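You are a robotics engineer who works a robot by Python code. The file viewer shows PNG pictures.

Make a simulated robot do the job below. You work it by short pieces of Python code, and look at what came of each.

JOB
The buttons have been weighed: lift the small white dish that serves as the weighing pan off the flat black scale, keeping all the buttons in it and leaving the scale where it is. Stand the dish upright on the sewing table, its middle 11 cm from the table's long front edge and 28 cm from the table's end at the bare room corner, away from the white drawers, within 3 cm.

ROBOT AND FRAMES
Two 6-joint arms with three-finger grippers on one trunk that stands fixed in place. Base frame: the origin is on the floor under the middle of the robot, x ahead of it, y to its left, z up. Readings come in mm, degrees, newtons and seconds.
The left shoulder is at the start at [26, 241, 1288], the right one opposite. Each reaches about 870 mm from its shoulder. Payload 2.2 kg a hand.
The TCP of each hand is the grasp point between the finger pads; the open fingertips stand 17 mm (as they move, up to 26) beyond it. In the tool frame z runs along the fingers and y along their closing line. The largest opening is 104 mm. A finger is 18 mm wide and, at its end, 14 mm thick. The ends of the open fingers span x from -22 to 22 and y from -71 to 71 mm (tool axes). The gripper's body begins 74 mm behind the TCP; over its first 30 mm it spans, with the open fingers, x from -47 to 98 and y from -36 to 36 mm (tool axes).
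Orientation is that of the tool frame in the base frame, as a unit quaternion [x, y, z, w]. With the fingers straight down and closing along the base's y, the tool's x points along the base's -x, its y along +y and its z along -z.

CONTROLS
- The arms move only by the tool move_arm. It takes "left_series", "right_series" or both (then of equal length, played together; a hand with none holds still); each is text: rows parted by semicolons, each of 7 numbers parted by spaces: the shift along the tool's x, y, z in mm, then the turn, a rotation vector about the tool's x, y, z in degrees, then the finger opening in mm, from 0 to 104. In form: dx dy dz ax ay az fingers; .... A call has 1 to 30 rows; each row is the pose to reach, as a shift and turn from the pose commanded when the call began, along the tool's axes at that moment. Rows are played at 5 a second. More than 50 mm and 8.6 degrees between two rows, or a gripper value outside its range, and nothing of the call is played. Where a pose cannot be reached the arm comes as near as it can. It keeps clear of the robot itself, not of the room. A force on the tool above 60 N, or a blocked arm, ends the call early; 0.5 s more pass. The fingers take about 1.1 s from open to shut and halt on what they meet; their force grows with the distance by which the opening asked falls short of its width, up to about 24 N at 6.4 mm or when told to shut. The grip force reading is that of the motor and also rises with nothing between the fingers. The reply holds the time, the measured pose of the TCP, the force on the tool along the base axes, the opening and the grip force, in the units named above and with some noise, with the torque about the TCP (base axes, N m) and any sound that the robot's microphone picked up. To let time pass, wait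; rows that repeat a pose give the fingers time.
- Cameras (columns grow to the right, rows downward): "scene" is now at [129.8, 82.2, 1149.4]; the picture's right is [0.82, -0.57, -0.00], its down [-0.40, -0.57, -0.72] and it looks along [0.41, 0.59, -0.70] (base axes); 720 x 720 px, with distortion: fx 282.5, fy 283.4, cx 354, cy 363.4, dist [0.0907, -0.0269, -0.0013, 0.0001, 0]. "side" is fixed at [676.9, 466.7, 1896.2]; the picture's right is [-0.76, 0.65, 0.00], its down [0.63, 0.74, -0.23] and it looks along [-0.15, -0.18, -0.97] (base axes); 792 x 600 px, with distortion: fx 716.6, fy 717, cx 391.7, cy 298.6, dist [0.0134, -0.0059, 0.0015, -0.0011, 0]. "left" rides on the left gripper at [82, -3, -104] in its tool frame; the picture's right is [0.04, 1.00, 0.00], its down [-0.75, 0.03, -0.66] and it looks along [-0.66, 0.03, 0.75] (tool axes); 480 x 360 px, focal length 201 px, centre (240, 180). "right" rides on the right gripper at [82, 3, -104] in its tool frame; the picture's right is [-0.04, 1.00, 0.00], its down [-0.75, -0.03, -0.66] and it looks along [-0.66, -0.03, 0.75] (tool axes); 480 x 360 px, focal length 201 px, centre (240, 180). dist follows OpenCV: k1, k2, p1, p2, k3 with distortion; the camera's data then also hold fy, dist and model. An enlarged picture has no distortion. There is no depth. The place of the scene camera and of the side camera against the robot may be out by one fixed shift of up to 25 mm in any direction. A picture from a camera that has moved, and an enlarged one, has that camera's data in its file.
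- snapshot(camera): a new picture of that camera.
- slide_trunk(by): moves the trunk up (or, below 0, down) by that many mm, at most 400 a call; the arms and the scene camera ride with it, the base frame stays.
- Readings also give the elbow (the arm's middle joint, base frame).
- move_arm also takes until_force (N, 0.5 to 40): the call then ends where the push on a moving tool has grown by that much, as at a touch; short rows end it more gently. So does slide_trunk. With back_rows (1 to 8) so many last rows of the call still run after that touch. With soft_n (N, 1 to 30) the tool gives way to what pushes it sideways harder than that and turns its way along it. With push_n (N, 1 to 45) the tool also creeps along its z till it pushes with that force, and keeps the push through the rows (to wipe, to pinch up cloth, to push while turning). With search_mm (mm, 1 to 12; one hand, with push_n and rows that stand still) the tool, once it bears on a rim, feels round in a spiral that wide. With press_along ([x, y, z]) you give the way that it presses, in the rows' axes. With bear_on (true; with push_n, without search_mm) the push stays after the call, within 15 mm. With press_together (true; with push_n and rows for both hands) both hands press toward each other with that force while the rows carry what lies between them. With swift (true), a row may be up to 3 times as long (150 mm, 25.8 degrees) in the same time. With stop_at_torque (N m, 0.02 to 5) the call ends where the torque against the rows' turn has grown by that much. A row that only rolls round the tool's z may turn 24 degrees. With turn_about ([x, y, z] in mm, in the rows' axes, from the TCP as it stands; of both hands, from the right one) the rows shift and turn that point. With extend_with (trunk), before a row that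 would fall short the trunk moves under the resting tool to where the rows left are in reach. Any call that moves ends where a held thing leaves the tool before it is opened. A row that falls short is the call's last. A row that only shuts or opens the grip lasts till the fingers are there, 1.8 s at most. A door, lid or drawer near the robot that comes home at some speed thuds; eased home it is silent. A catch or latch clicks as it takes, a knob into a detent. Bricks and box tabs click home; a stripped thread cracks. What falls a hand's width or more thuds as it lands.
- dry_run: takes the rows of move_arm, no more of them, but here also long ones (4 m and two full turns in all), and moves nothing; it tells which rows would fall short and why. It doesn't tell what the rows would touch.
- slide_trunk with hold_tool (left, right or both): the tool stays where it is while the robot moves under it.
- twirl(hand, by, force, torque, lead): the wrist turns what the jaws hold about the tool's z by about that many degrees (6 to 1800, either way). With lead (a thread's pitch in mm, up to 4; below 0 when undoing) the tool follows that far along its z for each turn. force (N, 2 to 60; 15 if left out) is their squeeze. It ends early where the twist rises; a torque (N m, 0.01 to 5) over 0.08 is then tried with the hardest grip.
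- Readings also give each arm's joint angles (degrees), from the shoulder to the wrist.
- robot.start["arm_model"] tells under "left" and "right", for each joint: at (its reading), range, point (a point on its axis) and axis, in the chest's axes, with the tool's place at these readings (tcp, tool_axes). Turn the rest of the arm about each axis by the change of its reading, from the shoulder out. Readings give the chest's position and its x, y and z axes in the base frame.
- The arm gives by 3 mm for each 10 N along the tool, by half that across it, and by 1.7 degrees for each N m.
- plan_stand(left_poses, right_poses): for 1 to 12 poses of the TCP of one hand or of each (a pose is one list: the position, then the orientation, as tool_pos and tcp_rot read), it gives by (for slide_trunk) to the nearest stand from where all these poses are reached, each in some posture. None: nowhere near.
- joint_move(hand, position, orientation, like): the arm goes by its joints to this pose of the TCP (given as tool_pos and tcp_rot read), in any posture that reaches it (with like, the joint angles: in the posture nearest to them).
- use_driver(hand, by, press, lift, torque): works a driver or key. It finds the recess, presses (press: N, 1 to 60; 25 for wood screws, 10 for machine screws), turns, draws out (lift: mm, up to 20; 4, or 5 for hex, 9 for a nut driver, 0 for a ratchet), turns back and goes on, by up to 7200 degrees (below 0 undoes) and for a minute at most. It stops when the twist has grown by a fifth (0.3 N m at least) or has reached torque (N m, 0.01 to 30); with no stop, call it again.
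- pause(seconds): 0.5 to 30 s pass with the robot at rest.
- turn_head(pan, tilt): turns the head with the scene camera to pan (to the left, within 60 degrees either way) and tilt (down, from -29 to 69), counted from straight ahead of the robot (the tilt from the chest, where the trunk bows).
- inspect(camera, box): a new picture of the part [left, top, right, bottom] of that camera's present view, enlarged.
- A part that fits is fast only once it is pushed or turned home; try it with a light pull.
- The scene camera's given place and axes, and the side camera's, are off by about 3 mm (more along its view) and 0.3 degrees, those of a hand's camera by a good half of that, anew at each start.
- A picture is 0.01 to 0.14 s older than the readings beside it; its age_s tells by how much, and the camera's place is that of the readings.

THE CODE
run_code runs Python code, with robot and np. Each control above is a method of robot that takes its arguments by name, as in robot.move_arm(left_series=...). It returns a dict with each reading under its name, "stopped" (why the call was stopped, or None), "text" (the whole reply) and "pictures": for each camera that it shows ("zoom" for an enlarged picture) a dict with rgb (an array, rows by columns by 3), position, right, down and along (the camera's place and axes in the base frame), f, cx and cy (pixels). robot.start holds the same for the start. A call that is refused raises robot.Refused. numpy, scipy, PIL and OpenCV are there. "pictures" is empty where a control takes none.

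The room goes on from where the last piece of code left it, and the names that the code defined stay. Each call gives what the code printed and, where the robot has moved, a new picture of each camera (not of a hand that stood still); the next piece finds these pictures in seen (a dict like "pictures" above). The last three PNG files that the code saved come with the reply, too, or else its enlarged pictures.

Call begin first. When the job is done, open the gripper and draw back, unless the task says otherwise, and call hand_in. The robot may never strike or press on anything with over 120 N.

Request:
begin()

```text
The code runs in /workdir/runs/start0.
time_s: 0.0
left_tool_pos: [430.4, 451.0, 956.0]
left_tcp_rot: [0.001, 1.0, -0.001, 0.0]
left_ft_force: [0.4, -0.3, 0.7]
left_moment: [-0.03, -0.01, 0.02]
left_width: 104.0
left_finger_force: 0.0
left_joint angles: [19.2, 41.3, 0.0, 100.2, 44.1, -115.2, 7.5]
left_elbow: [135.4, 467.8, 1050.5]
right_tool_pos: [628.5, -240.7, 985.0]
right_tcp_rot: [0.0, 1.0, 0.0, -0.001]
right_ft_force: [0.0, -0.2, -0.4]
right_moment: [0.01, 0.02, -0.02]
right_width: 104.1
right_finger_force: 0.1
right_joint angles: [55.4, 0.0, 0.0, 57.4, 0.0, -111.4, 0.0]
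right_elbow: [320.1, -240.3, 1111.4]
trunk travel left (down, up): [-480.0, 262.0]
chest position: [6.8, 1.1, 1288.2]
chest axes: [[0.9997, 0.0, -0.0253], [0.0, 1.0, -0.0001], [0.0253, 0.0001, 0.9997]]
head pan, tilt: [55.1, 44.1]
at 0 s; pictures: scene, right, left, side
```

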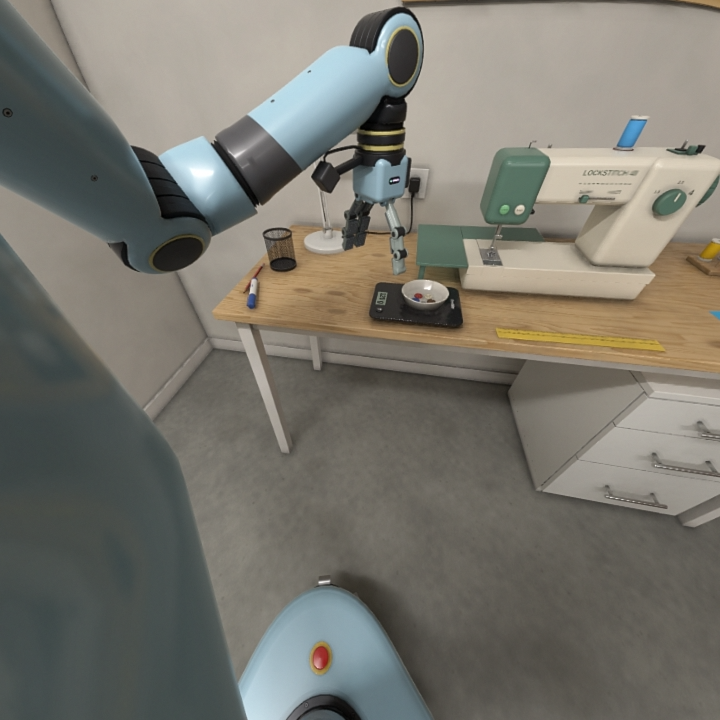

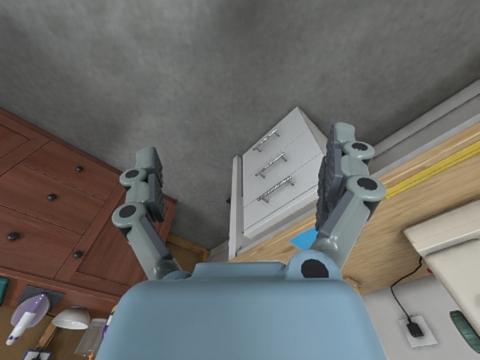

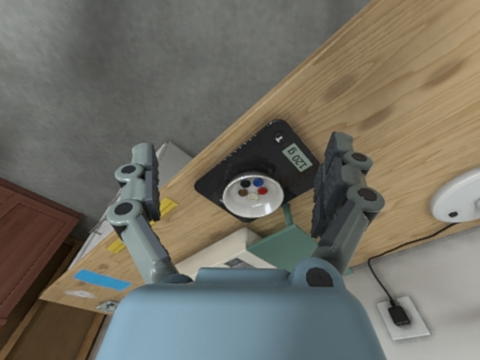

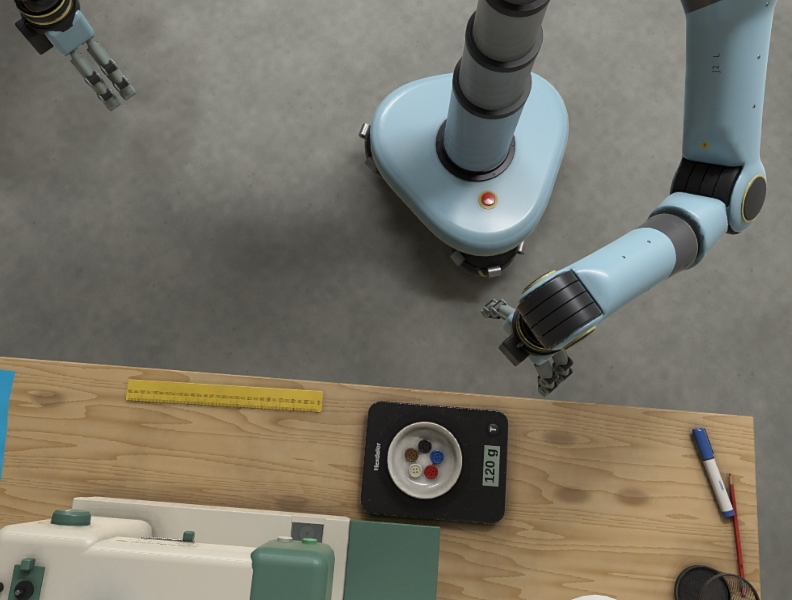

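```python
s=robot.start
for k,v in s.items():
    if k not in('pictures',): print(k,v)
for c,p in s['pictures'].items():
    print(c,{k:v for k,v in p.items() if k!='rgb'})
z=robot.inspect(camera='side',box=[340,380,540,540])
print({k:v for k,v in z['pictures']['zoom'].items() if k!='rgb'})
z2=robot.inspect(camera='scene',box=[350,240,490,350])
z3=robot.inspect(camera='left',box=[180,110,330,240])
```

```text
stopped None
text time_s: 0.0
left_tool_pos: [430.4, 451.0, 956.0]
left_tcp_rot: [0.001, 1.0, -0.001, 0.0]
left_ft_force: [0.4, -0.3, 0.7]
left_moment: [-0.03, -0.01, 0.02]
left_width: 104.0
left_finger_force: 0.0
left_joint angles: [19.2, 41.3, 0.0, 100.2, 44.1, -115.2, 7.5]
left_elbow: [135.4, 467.8, 1050.5]
right_tool_pos: [628.5, -240.7, 985.0]
right_tcp_rot: [0.0, 1.0, 0.0, -0.001]
right_ft_force: [0.0, -0.2, -0.4]
right_moment: [0.01, 0.02, -0.02]
right_width: 104.1
right_finger_force: 0.1
right_joint angles: [55.4, 0.0, 0.0, 57.4, 0.0, -111.4, 0.0]
right_elbow: [320.1, -240.3, 1111.4]
trunk travel left (down, up): [-480.0, 262.0]
chest position: [6.8, 1.1, 1288.2]
chest axes: [[0.9997, 0.0, -0.0253], [0.0, 1.0, -0.0001], [0.0253, 0.0001, 0.9997]]
head pan, tilt: [55.1, 44.1]
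time_s 0.0
left_tool_pos [430.4, 451.0, 956.0]
left_tcp_rot [0.001, 1.0, -0.001, 0.0]
left_ft_force [0.4, -0.3, 0.7]
left_moment [-0.03, -0.01, 0.02]
left_width 104.0
left_finger_force 0.0
left_joint angles [19.2, 41.3, 0.0, 100.2, 44.1, -115.2, 7.5]
left_elbow [135.4, 467.8, 1050.5]
right_tool_pos [628.5, -240.7, 985.0]
right_tcp_rot [0.0, 1.0, 0.0, -0.001]
right_ft_force [0.0, -0.2, -0.4]
right_moment [0.01, 0.02, -0.02]
right_width 104.1
right_finger_force 0.1
right_joint angles [55.4, 0.0, 0.0, 57.4, 0.0, -111.4, 0.0]
right_elbow [320.1, -240.3, 1111.4]
trunk travel left (down, up) [-480.0, 262.0]
chest position [6.8, 1.1, 1288.2]
chest axes [[0.9997, 0.0, -0.0253], [0.0, 1.0, -0.0001], [0.0253, 0.0001, 0.9997]]
head pan, tilt [55.1, 44.1]
arm_model {'left': {'at': [19.23, 41.32, 0.0, 100.21, 44.11, -115.17, 7.46], 'range': [[-66.0, 170.0], [-23.0, 147.0], [0.0, 0.0], [2.0, 144.0], [-164.0, 164.0], [-115.0, 115.0], [-172.0, 172.0]], 'point': [[19.4, 170.0, 0.3], [19.4, 241.0, 0.3], [44.9, 309.0, -72.7], [133.2, 467.6, -233.0], [235.4, 475.5, -206.8], [426.1, 450.3, -109.8], [427.6, 450.2, -164.8]], 'axis': [[0.0, -1.0, -0.0001], [0.9441, 0.0, 0.3298], [0.0, 0.0, 0.0], [0.2177, -0.751, -0.6234], [-0.8852, 0.1171, -0.4502], [-0.1298, -0.9915, -0.0027], [-0.0279, 0.001, 0.9996]], 'slides': [False, False, False, False, False, False, False], 'tcp': [432.0, 450.1, -321.9], 'tool_axes': [[-0.9996, 0.0, -0.0279], [0.0, 1.0, -0.001], [0.0279, -0.001, -0.9996]]}, 'right': {'at': [55.42, 0.0, 0.0, 57.44, 0.0, -111.45, 0.01], 'range': [[-66.0, 170.0], [-23.0, 147.0], [0.0, 0.0], [2.0, 144.0], [-164.0, 164.0], [-115.0, 115.0], [-172.0, 172.0]], 'point': [[19.4, -170.4, 0.2], [19.4, -241.4, 0.2], [104.2, -241.4, -58.2], [319.3, -241.3, -169.4], [424.6, -241.3, -158.0], [623.0, -241.4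, -74.2], [624.4, -241.4, -129.2]], 'axis': [[0.0, -1.0, -0.0001], [-0.5672, 0.0001, -0.8236], [0.0, 0.0, 0.0], [0.0, -1.0, -0.0001], [0.9213, -0.0001, 0.3889], [0.0, -1.0, -0.0001], [0.0251, 0.0001, -0.9997]], 'slides': [False, False, False, False, False, False, False], 'tcp': [628.4, -241.3, -286.3], 'tool_axes': [[-0.9997, 0.0001, -0.0251], [0.0001, 1.0, 0.0001], [0.0251, 0.0001, -0.9997]]}}
scene {'position': array([ 129.8,   82.2, 1149.4]), 'right': array([ 8.205e-01, -5.717e-01, -3.000e-04]), 'down': array([-0.3983, -0.5713, -0.7176]), 'along': array([ 0.4101,  0.5888, -0.6965]), 'f': 282.5, 'cx': 354.0, 'cy': 363.4, 'fy': 283.4, 'dist': array([ 0.0907, -0.0269, -0.0013,  0.0001,  0.    ]), 'model': 'radial', 'age_s': 0.021}
right {'position': array([ 547. , -237.6, 1091.5]), 'right': array([ 4.160e-02,  9.991e-01, -6.000e-04]), 'down': array([ 0.753 , -0.0309,  0.6574]), 'along': array([ 0.6567, -0.0278, -0.7536]), 'f': 201.1, 'cx': 240.0, 'cy': 180.0, 'age_s': 0.027}
left {'position': array([ 349.3,  448.3, 1058.7]), 'right': array([-0.0398,  0.9992, -0.0012]), 'down': array([0.7522, 0.0307, 0.6583]), 'along': array([ 0.6578,  0.0253, -0.7528]), 'f': 201.1, 'cx': 240.0, 'cy': 180.0, 'age_s': 0.046}
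side {'position': array([ 676.9,  466.7, 1896.2]), 'right': array([-0.7606,  0.6492,  0.    ]), 'down': array([ 0.631 ,  0.7393, -0.2349]), 'along': array([-0.1525, -0.1787, -0.972 ]), 'f': 716.6, 'cx': 391.7, 'cy': 298.6, 'fy': 717.0, 'dist': array([ 0.0134, -0.0059,  0.0015, -0.0011,  0.    ]), 'model': 'radial', 'age_s': 0.032}
{'position': array([ 676.9,  466.7, 1896.2]), 'right': array([-0.7606,  0.6492,  0.    ]), 'down': array([ 0.631 ,  0.7393, -0.2349]), 'along': array([-0.1525, -0.1787, -0.972 ]), 'f': 2700.1, 'cx': 213.9, 'cy': -306.2, 'age_s': 0.032}
at 0 s; pictures: 002_zoom.png, 003_zoom.png, 004_zoom.png
```

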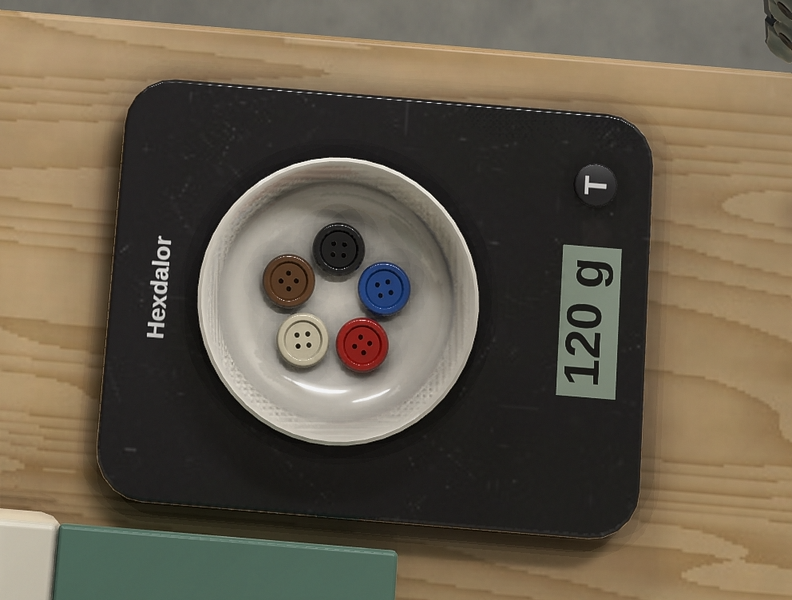

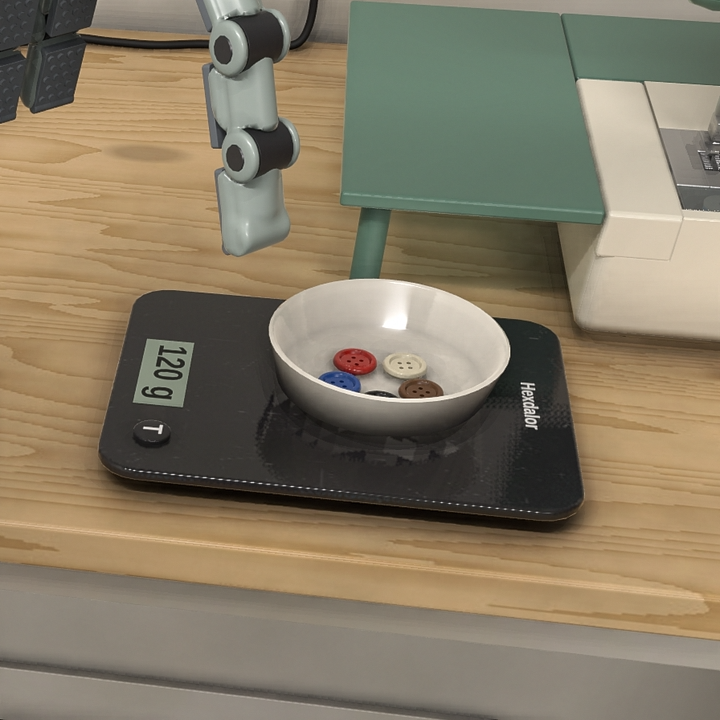

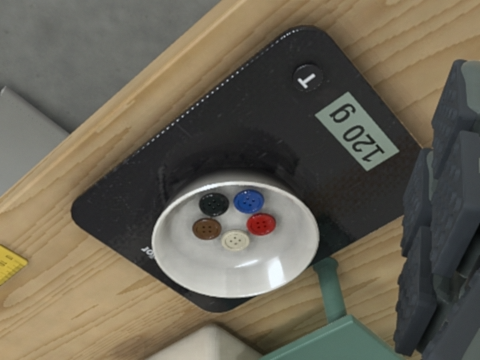

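```python
import cv2
from scipy.spatial.transform import Rotation as Rot
from scipy.optimize import least_squares
from PIL import Image
np.set_printoptions(precision=1,suppress=True)
def ray(p,u,v):
    f=p['f'];fy=p.get('fy',f)
    if p.get('dist') is not None:
        K=np.array([[f,0,p['cx']],[0,fy,p['cy']],[0,0,1.]])
        x,y=cv2.undistortPoints(np.array([[[u,v]]],float),K,np.array(p['dist'],float))[0,0]
    else: x,y=(u-p['cx'])/f,(v-p['cy'])/fy
    d=x*np.array(p['right'])+y*np.array(p['down'])+np.array(p['along'])
    return np.array(p['position'],float),d/np.linalg.norm(d)
def onz(p,u,v,z):
    o,d=ray(p,u,v);return o+d*(z-o[2])/d[2]
def tri(obs):
    A=np.zeros((3,3));b=np.zeros(3);rs=[ray(*o) for o in obs]
    for o,d in rs:
        M=np.eye(3)-np.outer(d,d);A+=M;b+=M@o
    X=np.linalg.solve(A,b)
    return X,[round(float(np.linalg.norm(np.cross(X-o,d))),1) for o,d in rs]
def proj(p,X):
    X=np.atleast_2d(X)-p['position'];x=X@p['right'];y=X@p['down'];zz=X@p['along']
    x=x/zz;y=y/zz
    if p.get('dist') is not None:
        k1,k2,p1,p2,k3=p['dist'];r2=x*x+y*y;g=1+k1*r2+k2*r2**2+k3*r2**3
        x,y=x*g+2*p1*x*y+p2*(r2+2*x*x),y*g+p1*(r2+2*y*y)+2*p2*x*y
    return np.c_[p['f']*x+p['cx'],p.get('fy',p['f'])*y+p['cy']]
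zs,zc,zl=z['pictures']['zoom'],z2['pictures']['zoom'],z3['pictures']['zoom']
F={'red':[(362,345),(355,360),(261,224)],'cream':[(302,340),(405,365),(235,241)],'brown':[(288,280),(421,389),(207,228)],'blue':[(384,288),(339,382),(249,201)],'T':[(596,185),(151,431),(308,77)]}
for k,(a,b,c) in F.items():
    print(k,'side-scene',tri([(zs,*a),(zc,*b)]),'side-left',tri([(zs,*a),(zl,*c)]),'scene-left',tri([(zc,*b),(zl,*c)]))
P0=s['pictures']
print('corner',tri([(P0['side'],753,417),(P0['scene'],213,311)]))
z4=robot.inspect(camera='side',box=[540,370,792,600])
z5=robot.inspect(camera='scene',box=[190,200,400,360])
```

```text
red side-scene (array([628.6, 508. , 770. ]), [3.5, 3.5]) side-left (array([630.8, 505. , 767.8]), [0.3, 0.3]) scene-left (array([619.1, 503. , 777.6]), [1.6, 1.6])
cream side-scene (array([645.8, 490.9, 769.7]), [3.8, 3.8]) side-left (array([648.1, 487.6, 768.9]), [0.4, 0.4]) scene-left (array([636. , 486.2, 777.9]), [2.1, 2.1])
brown side-scene (array([634.5, 469.5, 771.3]), [4.0, 4.0]) side-left (array([636.8, 466. , 767.5]), [0.3, 0.3]) scene-left (array([623.8, 465.2, 779.1]), [1.2, 1.2])
blue side-scene (array([607. , 496.8, 771. ]), [3.5, 3.5]) side-left (array([609.1, 494. , 767.4]), [0.2, 0.2]) scene-left (array([598.1, 492.4, 778.1]), [1.2, 1.2])
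T side-scene (array([512.9, 521.9, 765.6]), [3.0, 3.0]) side-left (array([514.1, 520.2, 760.3]), [0.2, 0.2]) scene-left (array([507. , 518.1, 771.1]), [1.1, 1.1])
corner (array([187. , 772.7, 746.8]), [0.9, 0.9])
at 0 s; pictures: 005_zoom.png, 006_zoom.png
```

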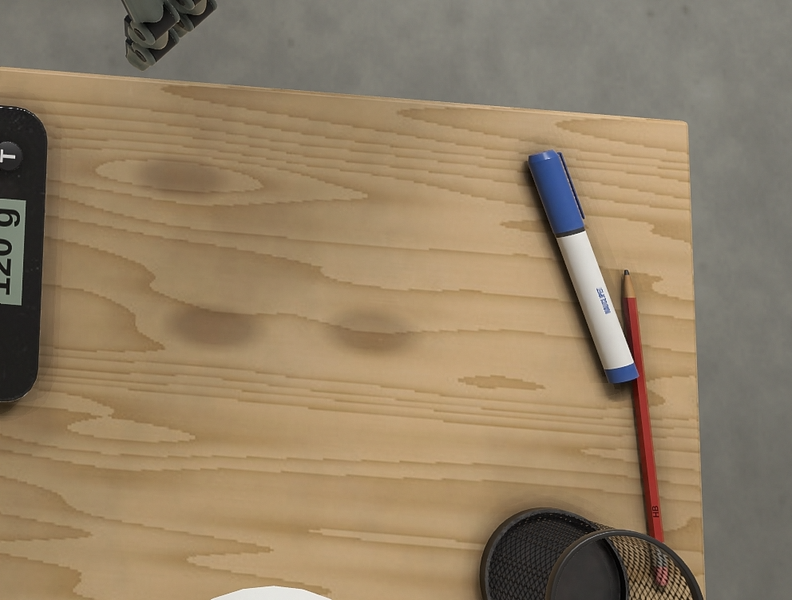

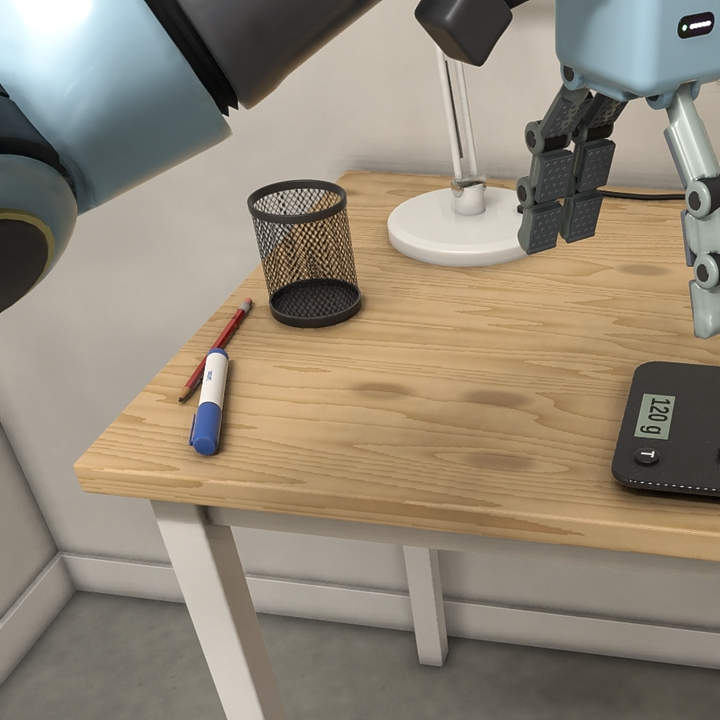

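```python
zs2,zc2=z4['pictures']['zoom'],z5['pictures']['zoom']
print(tri([(zs2,687,122),(zc2,75,465)]))
for zt in (740,750):
    C=onz(zs2,688,122,zt);E=onz(P0['side'],0,357,zt);B=onz(zs2,704,590,zt)
    e=(E-C)/np.linalg.norm(E-C);n=(B-C)/np.linalg.norm(B-C)
    print(C,E,B,e*100,n*100,np.degrees(np.arctan2(e[1],e[0])),np.degrees(np.arctan2(n[1],n[0])))
    print('target',C+280*e+110*n)
    print('ruler',np.linalg.norm(onz(P0['side'],127,390,zt)-onz(P0['side'],323,400,zt)))
for zt in (790,800):
    a=onz(zs,198,300,zt);b=onz(zs,479,302,zt);print(a,b,(a+b)/2,np.linalg.norm(a-b))
print(robot.snapshot(camera='left')['text'])
```

```text
(array([186. , 772.7, 746. ]), [0.5, 0.5])
[182.4 775.  740. ] [1040.7  -84.   740. ] [372.6 963.4 740. ] [ 70.7 -70.7   0. ] [71.  70.4  0. ] -45.02319352514932 44.73097421453619
target [458.5 654.3 740. ]
ruler 315.1151691671422
[186.7 772.3 750. ] [1037.6  -79.3  750. ] [375.2 959.1 750. ] [ 70.7 -70.7   0. ] [71.  70.4  0. ] -45.023193525149324 44.730974214536225
target [462.7 651.6 750. ]
ruler 312.3897309283674
[670.  448.8 790. ] [585.1 522.4 790. ] [627.6 485.6 790. ] 112.32660330468691
[670.1 449.  800. ] [585.9 521.9 800. ] [628.  485.4 800. ] 111.3111756848651
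taken
at 0 s; pictures: none, as the robot has not moved
```

```python
cmd={'p':np.array([430.4,451.0,956.0]),'R':Rot.from_quat([0,1,0,0]),'w':104.}
last=[s]
def show(r):
    print('t',r['time_s'],'pos',r['left_tool_pos'],'rot',r['left_tcp_rot'],'F',r['left_ft_force'],'M',r['left_moment'],'w',r['left_width'],'gf',r['left_finger_force'],'stop',r['stopped'])
    print('  joints',r['left_joint angles'],'elbow',r['left_elbow'])
    for l in r['text'].split('\n'):
        if not l.startswith(('left_','right_','time_s','chest','trunk','head','at ')): print('  ',l)
def rows(p,R,w,step=30,astep=6,hold=0,ease=True):
    p=np.array(p,float);d=cmd['R'].inv().apply(p-cmd['p']);rv=np.degrees((cmd['R'].inv()*R).as_rotvec())
    k=1.57 if ease else 1
    n=int(min(30-hold,max(1,np.ceil(k*np.linalg.norm(d)/step),np.ceil(k*np.linalg.norm(rv)/astep))))
    out=[]
    for i in list(range(1,n+1))+[n]*hold:
        t=i/n
        if ease: t=(1-np.cos(np.pi*t))/2
        out.append(' '.join('%.2f'%x for x in [*(d*t),*(rv*t),w]))
    return '; '.join(out)
def go(p,R=None,w=None,step=30,astep=6,hold=0,ease=True,**kw):
    R=cmd['R'] if R is None else R;w=cmd['w'] if w is None else w
    r=robot.move_arm(left_series=rows(p,R,w,step,astep,hold,ease),**kw)
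    cmd.update(p=np.array(p,float),R=R,w=w)
    if r['stopped']:
        cmd.update(p=np.array(r['left_tool_pos']))
    last[0]=r;show(r);return r
e=np.array([1,-1,0])/2**.5;n=np.array([1,1,0])/2**.5;up=np.array([0,0,1.])
R0=Rot.from_quat([0,1,0,0])
R45=Rot.from_euler('z',45,degrees=True)*R0
print(R45.as_matrix())
print(robot.dry_run(left_series=rows([540,440,930],R45,104))['text'])
views=[]
def grab(box=None):
    p=robot.snapshot(camera='left')['pictures']['left'];views.append(p);return p
r=go([560,420,930],R45,hold=2)
grab()
```

```text
[[-0.7 -0.7  0. ]
 [-0.7  0.7  0. ]
 [-0.   0.  -1. ]]
every row is in reach
t 1.1 pos [449.0, 446.9, 949.4] rot [-0.058, 0.998, 0.0, 0.006] F [-0.1, -0.3, 0.5] M [0.0, -0.02, -0.01] w 104.0 gf 0.1 stop None
  joints [22.2, 37.7, 0.0, 96.6, 39.4, -115.3, 11.2] elbow [151.4, 451.1, 1045.0]
   left hand out of reach, approached as far as the arm can: row 4 (row 4: joint 5 at its end (1 is at the shoulder); short by 15.0 mm and 5.0 degrees)
   left joints allow a turn about the tool's z of: [180.0, -160.0]
at 1 s; pictures: scene, left, side
```

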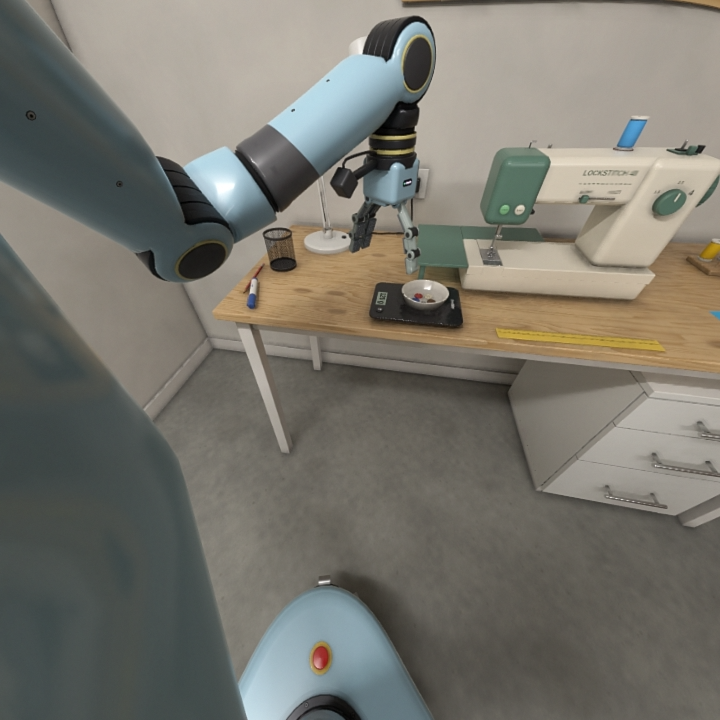

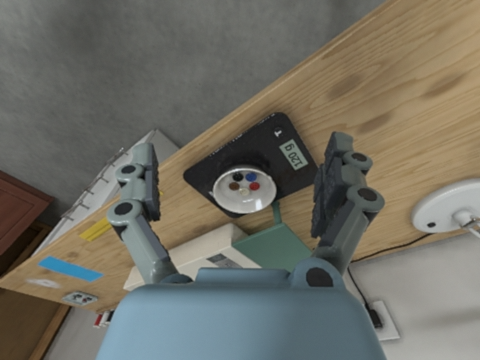

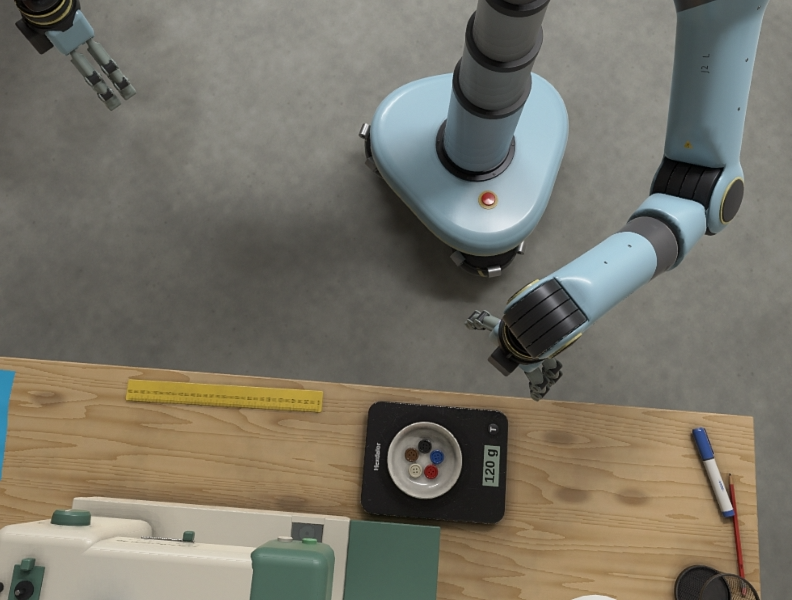

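```python
def sync(r):
    cmd.update(p=np.array(r['left_tool_pos']),R=Rot.from_quat(r['left_tcp_rot']))
sync(last[0])
def pose(p,R): return [*map(float,p),*map(float,R.as_quat())]
for tilt in (0,15,25):
    Rt=R45*Rot.from_euler('x',tilt,degrees=True)
    print(tilt,Rt.apply([0,0,100]))
    ps=[pose([590,523,790],Rt),pose([590,523,860],Rt),pose([423,690,860],Rt),pose([423,690,770],Rt)]
    print(robot.plan_stand(left_poses=ps)['text'])
print(robot.plan_stand(left_poses=[pose([560,420,930],R45),pose([500,480,880],R45),pose([350,630,900],R45)])['text'])
for p in ([560,420,930],[449,447,880],[520,470,880]):
    print(robot.dry_run(left_series=rows(p,R45,104,ease=False))['text'])
```

```text
0 [   0.    0. -100.]
by: -300.0
15 [ 18.3 -18.3 -96.6]
by: -200.0
25 [ 29.9 -29.9 -90.6]
by: -200.0
by: 0.0
every row is in reach
every row is in reach
every row is in reach
at 1 s; pictures: scene, side
```

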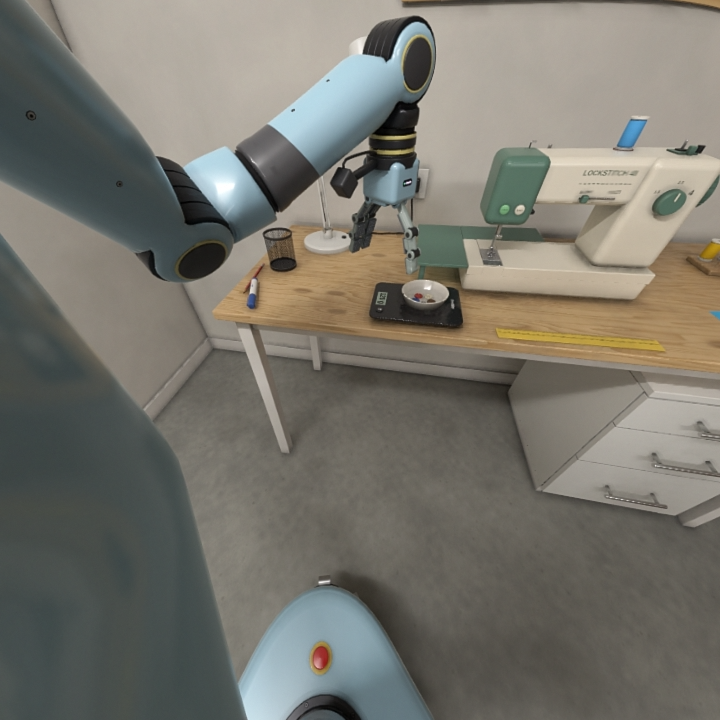

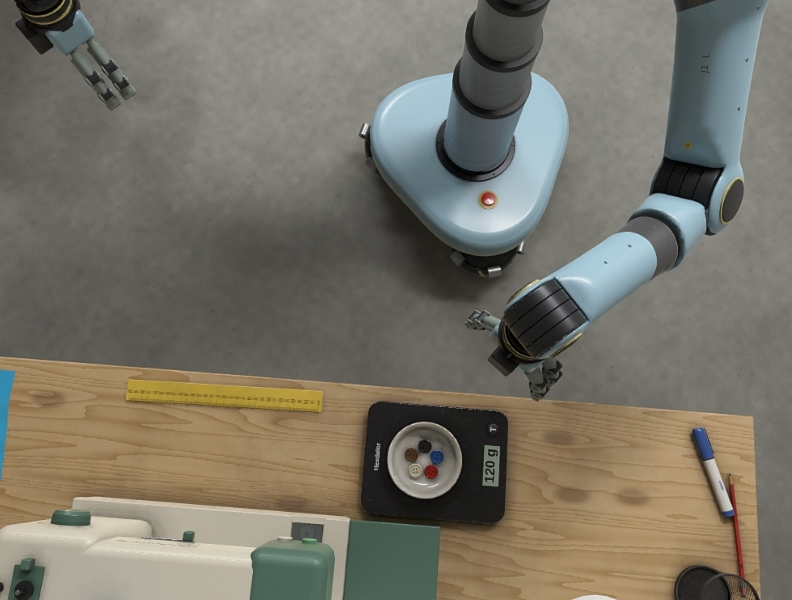

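```python
AM=s['arm_model']['left']
def fk(q):
    Rm=Rot.identity();t=np.zeros(3);pts=[]
    for i in range(7):
        ax=np.array(AM['axis'][i]);pt=np.array(AM['point'][i]);pts.append(Rm.apply(pt)+t)
        if not ax.any(): continue
        r=Rot.from_rotvec(ax/np.linalg.norm(ax)*np.radians(q[i]-AM['at'][i]))
        t=t+Rm.apply(pt-r.apply(pt));Rm=Rm*r
    return Rm.apply(AM['tcp'])+t,Rm*Rot.from_matrix(np.array(AM['tool_axes']).T),pts
def ik(p,R,dz=0,q0=None,chest=None):
    cp=np.array(s['chest position'])+[0,0,dz];cR=Rot.from_matrix(np.array(s['chest axes']).T)
    if chest is not None: cp=np.array(chest['chest position']);cR=Rot.from_matrix(np.array(chest['chest axes']).T)
    q0=np.array(last[0]['left_joint angles'] if q0 is None else q0);idx=[0,1,3,4,5,6]
    def res(x):
        q=np.zeros(7);q[idx]=x;a,b,_=fk(q)
        return np.r_[cR.apply(a)+cp-p,np.degrees((R.inv()*cR*b).as_rotvec())*3]
    o=least_squares(res,q0[idx]);q=np.zeros(7);q[idx]=o.x
    return q,round(float(np.linalg.norm(o.fun)),1),cR.apply(fk(q)[2][3])+cp
for dz in (-100,-150,-200,-250,-300):
    print('dz',dz)
    for tilt in (0,15,25):
        Rt=R45*Rot.from_euler('x',tilt,degrees=True)
        for p in ([590,523,790],[590,523,860],[505,605,840],[423,690,770]):
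            print('  ',tilt,p,*ik(np.array(p),Rt,dz))
```

```text
dz -100
   0 [590, 523, 790] [ 59.3  26.    0.   26.   13.5 -86.7  21.8] 0.0 [ 303.8  392.4 1049.8]
   0 [590, 523, 860] [ 58.1  27.7   0.   40.4  15.  -99.9  23.9] 0.0 [ 297.   401.6 1046.7]
   0 [505, 605, 840] [  42.9   40.9    0.    53.9   30.  -101.7   21.8] 0.0 [ 221.   466.8 1013.9]
   0 [423, 690, 770] [ 32.5  49.6   0.   45.2  40.8 -88.6  12.5] 0.0 [ 167.1  503.5 1013.2]
   15 [590, 523, 790] [ 50.3  31.5   0.   37.7  34.2 -85.7  20.2] 0.0 [ 266.7  421.3 1018.3]
   15 [590, 523, 860] [ 50.9  33.7   0.   48.5  35.5 -96.1  25.1] 0.0 [ 263.1  432.6 1025.7]
   15 [505, 605, 840] [ 37.1  47.1   0.   55.4  51.3 -94.2  21.7] 0.0 [ 187.1  493.7 1016.1]
   15 [423, 690, 770] [ 30.1  53.6   0.   40.3  60.2 -83.4   5.4] 0.0 [ 150.5  518.4 1023.9]
   25 [590, 523, 790] [ 46.2  34.6   0.   39.8  47.5 -82.2  17.5] 0.0 [ 246.9  437.1 1009.1]
   25 [590, 523, 860] [ 46.6  37.4   0.   50.8  49.  -91.3  24.5] 0.0 [ 241.   450.5 1017.3]
   25 [505, 605, 840] [ 33.4  50.4   0.   54.3  64.9 -88.5  19.1] 0.0 [ 167.9  506.7 1018.7]
   25 [423, 690, 770] [ 31.6  54.6   0.   32.4  70.8 -81.7  -3. ] 0.0 [ 152.5  522.  1031.7]
dz -150
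   0 [590, 523, 790] [ 57.7  27.3   0.   37.6  14.8 -96.8  23.6] 0.0 [296.9 399.4 994.1]
   0 [590, 523, 860] [  60.6   28.5    0.    44.9   14.8 -106.7   24.3] 0.0 [ 300.9  405.7 1009.6]
   0 [505, 605, 840] [  45.7   42.5    0.    58.    30.6 -108.2   22.8] 0.0 [224.6 474.1 978.1]
   0 [423, 690, 770] [ 31.7  53.3   0.   52.8  44.  -95.1  15.9] 0.0 [156.  517.1 975.9]
   15 [590, 523, 790] [ 50.3  33.2   0.   46.2  35.3 -93.3  24. ] 0.0 [262.6 429.8 971.8]
   15 [590, 523, 860] [  53.7   34.8    0.    52.5   35.7 -102.3   27.3] 0.0 [267.9 437.9 989.8]
   15 [505, 605, 840] [  39.6   49.3    0.    59.6   52.5 -100.    24.7] 0.0 [188.4 502.4 981. ]
   15 [423, 690, 770] [ 27.5  58.    0.   49.   64.4 -88.3  11.1] 0.0 [133.5 533.2 988.1]
   25 [590, 523, 790] [ 46.   36.7   0.   48.4  48.7 -88.8  22.8] 0.0 [241.1 447.1 963.4]
   25 [590, 523, 860] [ 49.2  38.8   0.   55.1  49.4 -97.   27.9] 0.0 [244.8 457.2 980.8]
   25 [505, 605, 840] [ 35.2  53.2   0.   59.   66.4 -93.4  23.3] 0.0 [166.  516.9 984.1]
   25 [423, 690, 770] [ 26.5  59.6   0.   43.8  76.3 -85.3   4.9] 0.0 [127.4 538.  993.4]
dz -200
   0 [590, 523, 790] [  59.4   28.2    0.    43.4   15.  -104.1   24.3] 0.0 [298.8 404.3 953.5]
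   0 [590, 523, 860] [  64.6   28.8    0.    46.7   13.6 -112.3   24.1] 0.0 [308.3 407.6 979.6]
   0 [505, 605, 840] [  50.    43.5    0.    60.1   30.  -114.3   22.9] 0.0 [233.1 478.2 946. ]
   0 [423, 690, 770] [  33.2   56.3    0.    57.7   46.1 -101.1   18. ] 0.0 [152.3 527.6 942. ]
   15 [590, 523, 790] [ 52.4  34.4   0.   51.2  35.7 -99.9  26.5] 0.0 [265.4 436.1 933.5]
   15 [590, 523, 860] [  58.    35.3    0.    54.3   35.  -108.    28.5] 0.0 [276.6 440.6 959.2]
   15 [505, 605, 840] [  43.9   50.7    0.    61.9   52.5 -105.9   26.6] 0.0 [195.3 507.7 948.1]
   15 [423, 690, 770] [ 27.7  61.9   0.   54.5  67.3 -92.9  15.2] 0.0 [125.2 544.8 956.5]
   25 [590, 523, 790] [ 48.   38.3   0.   53.7  49.3 -94.8  26.7] 0.0 [242.7 454.8 924.8]
   25 [590, 523, 860] [  53.3   39.6    0.    57.3   49.  -102.6   30.4] 0.0 [253.1 461.  948.9]
   25 [505, 605, 840] [ 39.   55.1   0.   61.8  66.9 -98.7  26.5] 0.0 [170.3 523.5 950.9]
   25 [423, 690, 770] [ 25.   64.1   0.   50.4  80.2 -88.6  10.3] 0.0 [114.3 550.7 962.6]
dz -250
   0 [590, 523, 790] [  62.8   28.7    0.    46.3   14.2 -110.1   24.3] 0.0 [305.1 407.1 920.8]
   0 [590, 523, 860] [  69.9   28.8    0.    46.3   11.4 -116.8   23.1] 0.0 [317.4 407.1 956. ]
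   0 [505, 605, 840] [  55.7   43.7    0.    60.5   27.7 -119.9   21.9] 0.0 [245.6 479.  917.7]
   0 [423, 690, 770] [  36.8   58.4    0.    60.5   46.6 -107.1   18.9] 0.0 [155.2 534.5 909.1]
   15 [590, 523, 790] [  56.1   35.2    0.    53.8   35.4 -105.8   28.1] 0.0 [272.8 439.9 900.8]
   15 [590, 523, 860] [  63.5   35.3    0.    54.2   33.3 -113.1   28.9] 0.0 [287.9 440.5 933.7]
   15 [505, 605, 840] [  49.8   51.1    0.    62.5   51.  -111.9   27.4] 0.0 [207.6 509.2 917.5]
   15 [423, 690, 770] [ 30.5  64.8   0.   57.7  68.6 -98.   18. ] 0.0 [124.  552.6 925. ]
   25 [590, 523, 790] [  51.5   39.4    0.    56.7   49.3 -100.4   29.5] 0.0 [249.3 459.8 891.1]
   25 [590, 523, 860] [  58.8   39.8    0.    57.7   47.6 -107.9   31.8] 0.0 [264.8 461.6 921.4]
   25 [505, 605, 840] [  44.8   55.8    0.    62.8   65.8 -104.5   28.6] 0.0 [180.6 526.1 918.7]
   25 [423, 690, 770] [ 26.4  67.7   0.   54.3  82.4 -92.5  14.3] 0.0 [108.9 559.7 932.9]
dz -300
   0 [590, 523, 790] [  67.6   28.8    0.    46.7   12.4 -115.1   23.6] 0.0 [313.7 407.6 894.7]
   0 [590, 523, 860] [  76.5   28.2    0.    43.6    8.1 -120.1   21.7] 0.0 [326.2 404.5 939.5]
   0 [505, 605, 840] [  62.6   43.     0.    59.1   23.6 -124.9   19.7] 0.0 [260.8 476.3 893.9]
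   0 [423, 690, 770] [  42.7   59.3    0.    61.5   44.7 -113.4   18.5] 0.0 [164.8 537.1 876.3]
   15 [590, 523, 790] [  61.1   35.4    0.    54.5   34.1 -111.1   28.8] 0.0 [283.2 440.9 873.3]
   15 [590, 523, 860] [  70.1   34.7    0.    52.2   30.3 -117.4   28.3] 0.0 [300.1 437.6 914. ]
   15 [505, 605, 840] [  57.2   50.4    0.    61.5   47.5 -117.9   27. ] 0.0 [224.2 506.6 890.4]
   15 [423, 690, 770] [  36.2   66.2    0.    59.1   67.4 -104.1   19.5] 0.0 [130.3 556.1 891.5]
   25 [590, 523, 790] [  56.5   39.8    0.    57.8   48.3 -105.8   31.4] 0.0 [259.8 461.7 861.8]
   25 [590, 523, 860] [  65.4   39.2    0.    56.3   45.1 -112.8   32.3] 0.0 [278.6 459.1 898.9]
   25 [505, 605, 840] [  52.3   55.4    0.    62.1   62.8 -110.9   29.7] 0.0 [196.9 524.5 888.6]
   25 [423, 690, 770] [ 31.1  69.9   0.   56.2  81.9 -97.7  17.2] 0.0 [111.3 564.3 900.4]
at 1 s; pictures: none, as the robot has not moved
```

```python
print(ik(np.array([500,450,880]),R45,0),ik(np.array([500,450,880]),R45,-130),ik(np.array([540,450,870]),R45,-130))
r=go([455,447,890],cmd['R'],hold=1)
r=go([540,440,875],R45,hold=2)
v1=grab()
```

```text
(array([  28.5,   28.1,    0. ,   77.4,   25.8, -105.8,   38.9]), 0.0, array([ 191. ,  403.6, 1032.1])) (array([  37.4,   32.1,    0. ,   86.8,   31. , -123.2,   43. ]), 0.0, array([221.5, 424.5, 940.5])) (array([  43.7,   27.4,    0. ,   75.5,   22.9, -119.1,   37.4]), 0.0, array([253.7, 399.9, 952.8]))
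t 2.4 pos [456.1, 445.3, 891.8] rot [-0.058, 0.998, 0.0, 0.004] F [0.1, 0.2, -0.4] M [-0.01, 0.02, -0.02] w 104.0 gf 0.1 stop None
  joints [19.6, 33.7, 0.0, 90.6, 33.8, -108.0, 7.0] elbow [147.0, 433.0, 1024.8]
   left joints allow a turn about the tool's z of: [180.0, -160.0]
t 6.0 pos [539.2, 440.4, 875.0] rot [-0.383, 0.924, -0.004, -0.004] F [-0.5, 0.0, -0.6] M [0.01, 0.0, -0.01] w 104.0 gf 0.0 stop None
  joints [36.2, 23.7, 0.0, 66.1, 20.1, -102.8, 35.5] elbow [232.3, 378.1, 1046.1]
   left joints allow a turn about the tool's z of: [200.0, -130.0]
at 6 s; pictures: scene, left, side
```

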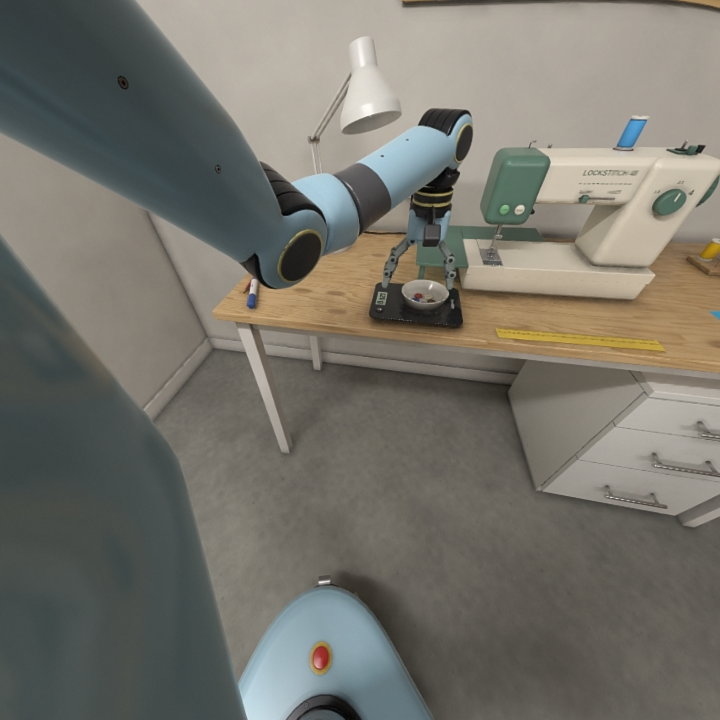

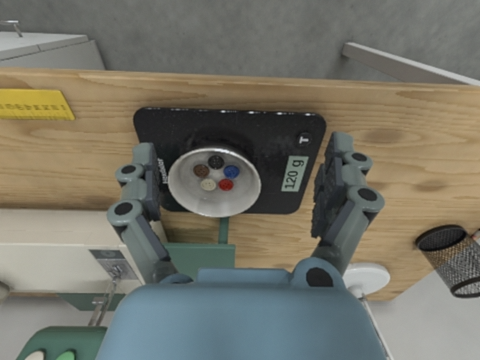

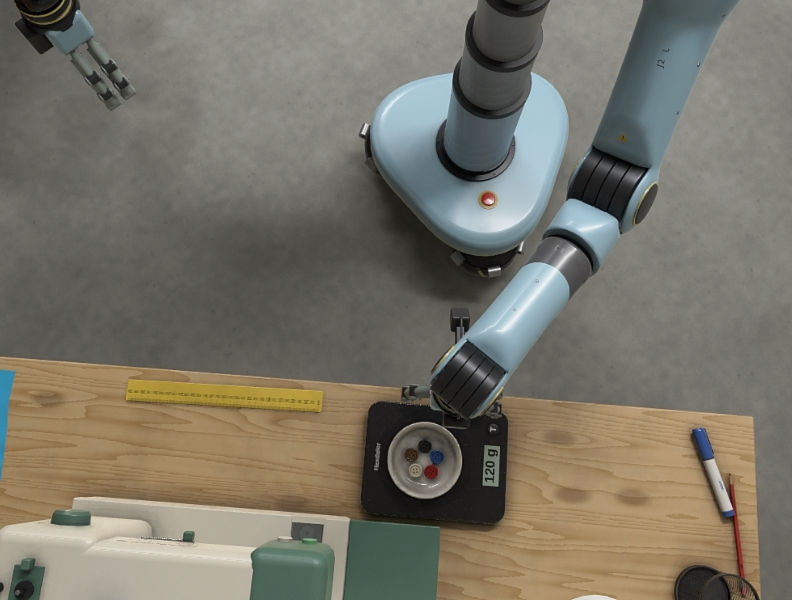

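```python
def zoom(box,cam='left'):
    return robot.inspect(camera=cam,box=box)['pictures']['zoom']
def zat(X,hw=60,cam='left'):
    p=robot.snapshot(camera=cam)['pictures'][cam];u,v=proj(p,X)[0];H,W=p['rgb'].shape[:2];hh=hw*H/W
    u=np.clip(u,hw,W-hw);v=np.clip(v,hh,H-hh)
    return zoom([int(u-hw),int(v-hh),int(u+hw),int(v+hh)],cam)
D=np.array([627,486,785.])
sc0=robot.snapshot(camera='scene')['pictures']['scene']
a1=zat(D,70)
r=go([600,490,875],hold=2);v2=grab();a2=zat(D,70)
r=go([500,400,850],hold=2);v3=grab();a3=zat(D,60)
```

```text
t 7.5 pos [597.7, 489.3, 874.9] rot [-0.383, 0.924, -0.004, -0.005] F [1.0, 0.2, -0.3] M [0.01, 0.0, -0.02] w 104.0 gf 0.2 stop None
  joints [58.8, 22.9, 0.0, 25.6, 12.5, -85.7, 24.4] elbow [309.1, 371.0, 1145.0]
   left joints allow a turn about the tool's z of: [190.0, -140.0]
t 9.6 pos [499.6, 400.1, 849.6] rot [-0.384, 0.923, -0.002, -0.003] F [-1.5, 0.3, -0.5] M [0.01, 0.0, -0.02] w 104.0 gf 0.0 stop None
  joints [26.1, 21.8, 0.0, 79.2, 20.8, -104.9, 41.1] elbow [188.7, 367.8, 1015.9]
   left joints allow a turn about the tool's z of: [210.0, -130.0]
at 10 s; pictures: scene, left, side, 026_zoom.png, 030_zoom.png, 034_zoom.png
```

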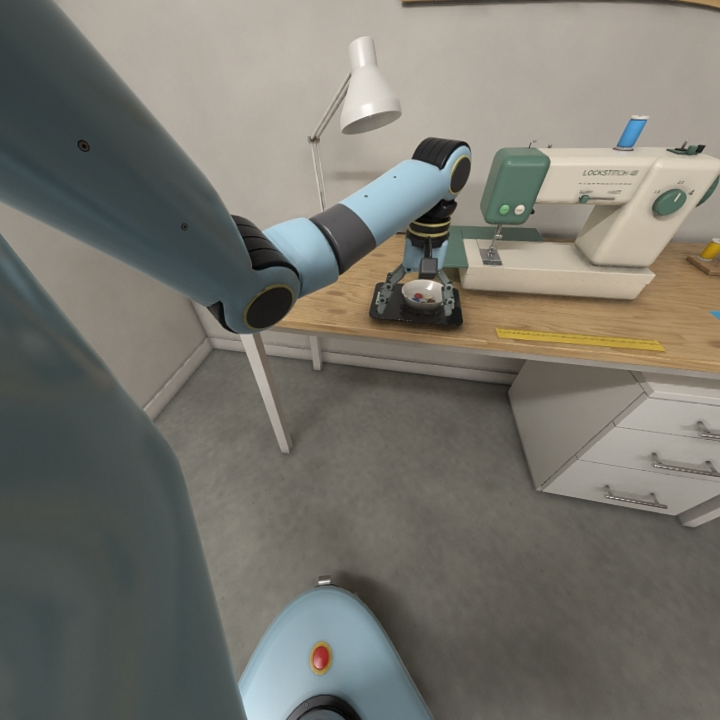

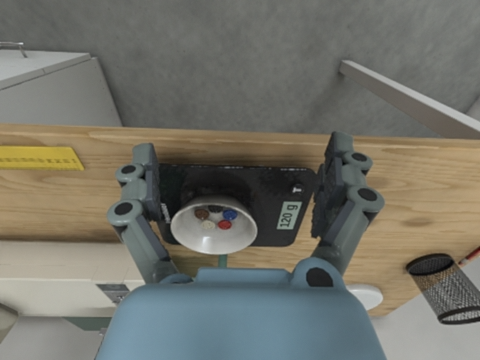

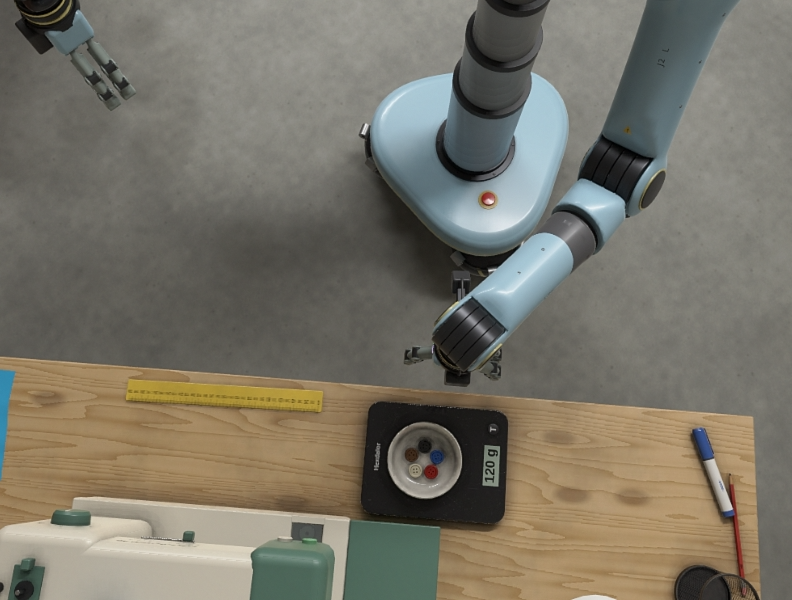

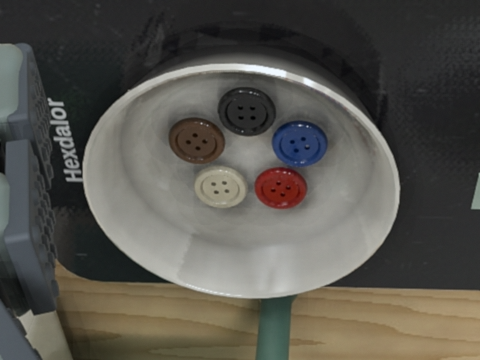

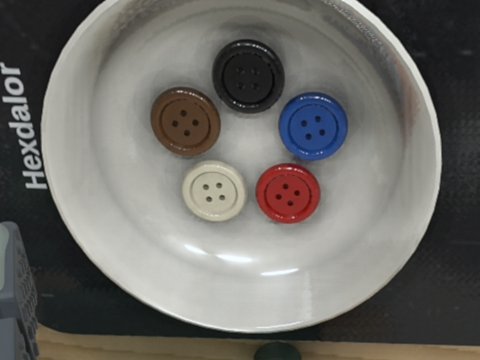

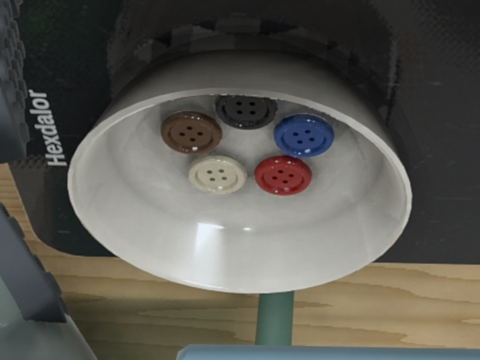

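```python
B={'red':[(281,188),(288,192),(283,175)],'cream':[(220,187),(213,191),(217,175)],'brown':[(196,141),(185,122),(191,133)],'blue':[(299,144),(313,126),(304,135)]}
Bp={}
for k,v in B.items():
    X,er=tri([(a1,*v[0]),(a2,*v[1]),(a3,*v[2])]);Bp[k]=X;print(k,X,er,tri([(a1,*v[0]),(a2,*v[1]),(a3,*v[2]),(zl,*F[k][2])]))
rim=[(a1,[(83,175),(399,195),(255,298),(235,64),(130,93),(345,103),(130,255),(350,270)]),
     (a2,[(42,130),(441,172),(252,333),(75,33),(395,45),(110,278),(380,285)]),
     (a3,[(68,185),(411,200),(248,293),(235,89),(120,115),(350,125),(130,260),(360,267)])]
def rimfit(rim):
    def res(x):
        return [np.linalg.norm(onz(p,u,v,x[2])[:2]-x[:2])-x[3] for p,pts in rim for u,v in pts]
    o=least_squares(res,[627,486,795,56]);return o.x,o.fun
print(rimfit(rim))
r=go([560,470,870],hold=1)
r=robot.slide_trunk(by=-130,hold_tool='left');show(r);last[0]=r;print(r['chest position'],r['right_tool_pos'])
sc1=robot.snapshot(camera='scene')['pictures']['scene']
```

```text
red [623.6 502.8 774.7] [1.4, 0.6, 0.9] (array([623.8, 503.1, 774.5]), [1.3, 0.8, 1.0, 0.5])
cream [641.1 486.  775. ] [1.2, 0.5, 0.7] (array([641.1, 486. , 775.1]), [1.1, 0.7, 0.9, 0.5])
brown [630.6 464.7 774.3] [1.2, 0.6, 0.7] (array([631. , 465. , 773.6]), [1.2, 0.8, 0.6, 0.3])
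blue [602.7 492.2 774.1] [1.3, 0.6, 0.8] (array([602.9, 492.4, 773.9]), [1.2, 0.8, 0.9, 0.4])
(array([622. , 483.7, 797.7,  55.7]), array([ 0.4,  1.1,  2.2, -0.4, -0.8, -1. ,  0.5,  1. ,  0.1,  0.9, -0.7,
        0.7,  0.3, -0.7, -1.2,  0.8,  0.3, -0.2,  1. ,  0. , -1.4, -1.7,
       -1.3]))
t 10.9 pos [557.7, 468.1, 870.0] rot [-0.383, 0.924, -0.003, -0.005] F [-0.7, 0.0, 1.1] M [0.03, 0.02, -0.04] w 104.0 gf 0.1 stop None
  joints [42.1, 24.5, 0.0, 54.3, 19.0, -97.8, 31.0] elbow [250.0, 382.8, 1070.9]
   left joints allow a turn about the tool's z of: [200.0, -140.0]
t 13.2 pos [558.7, 466.7, 870.5] rot [-0.383, 0.924, -0.003, -0.002] F [-0.9, 0.0, 0.4] M [-0.02, 0.02, -0.01] w 104.0 gf 0.0 stop None
  joints [46.3, 28.1, 0.0, 69.2, 22.7, -113.7, 34.7] elbow [263.0, 403.3, 981.3]
   left hand out of reach, approached as far as the arm can: row 1
[18.2, -0.0, 1186.0] [629.2, -240.4, 884.0]
at 13 s; pictures: scene, right, left, side
```

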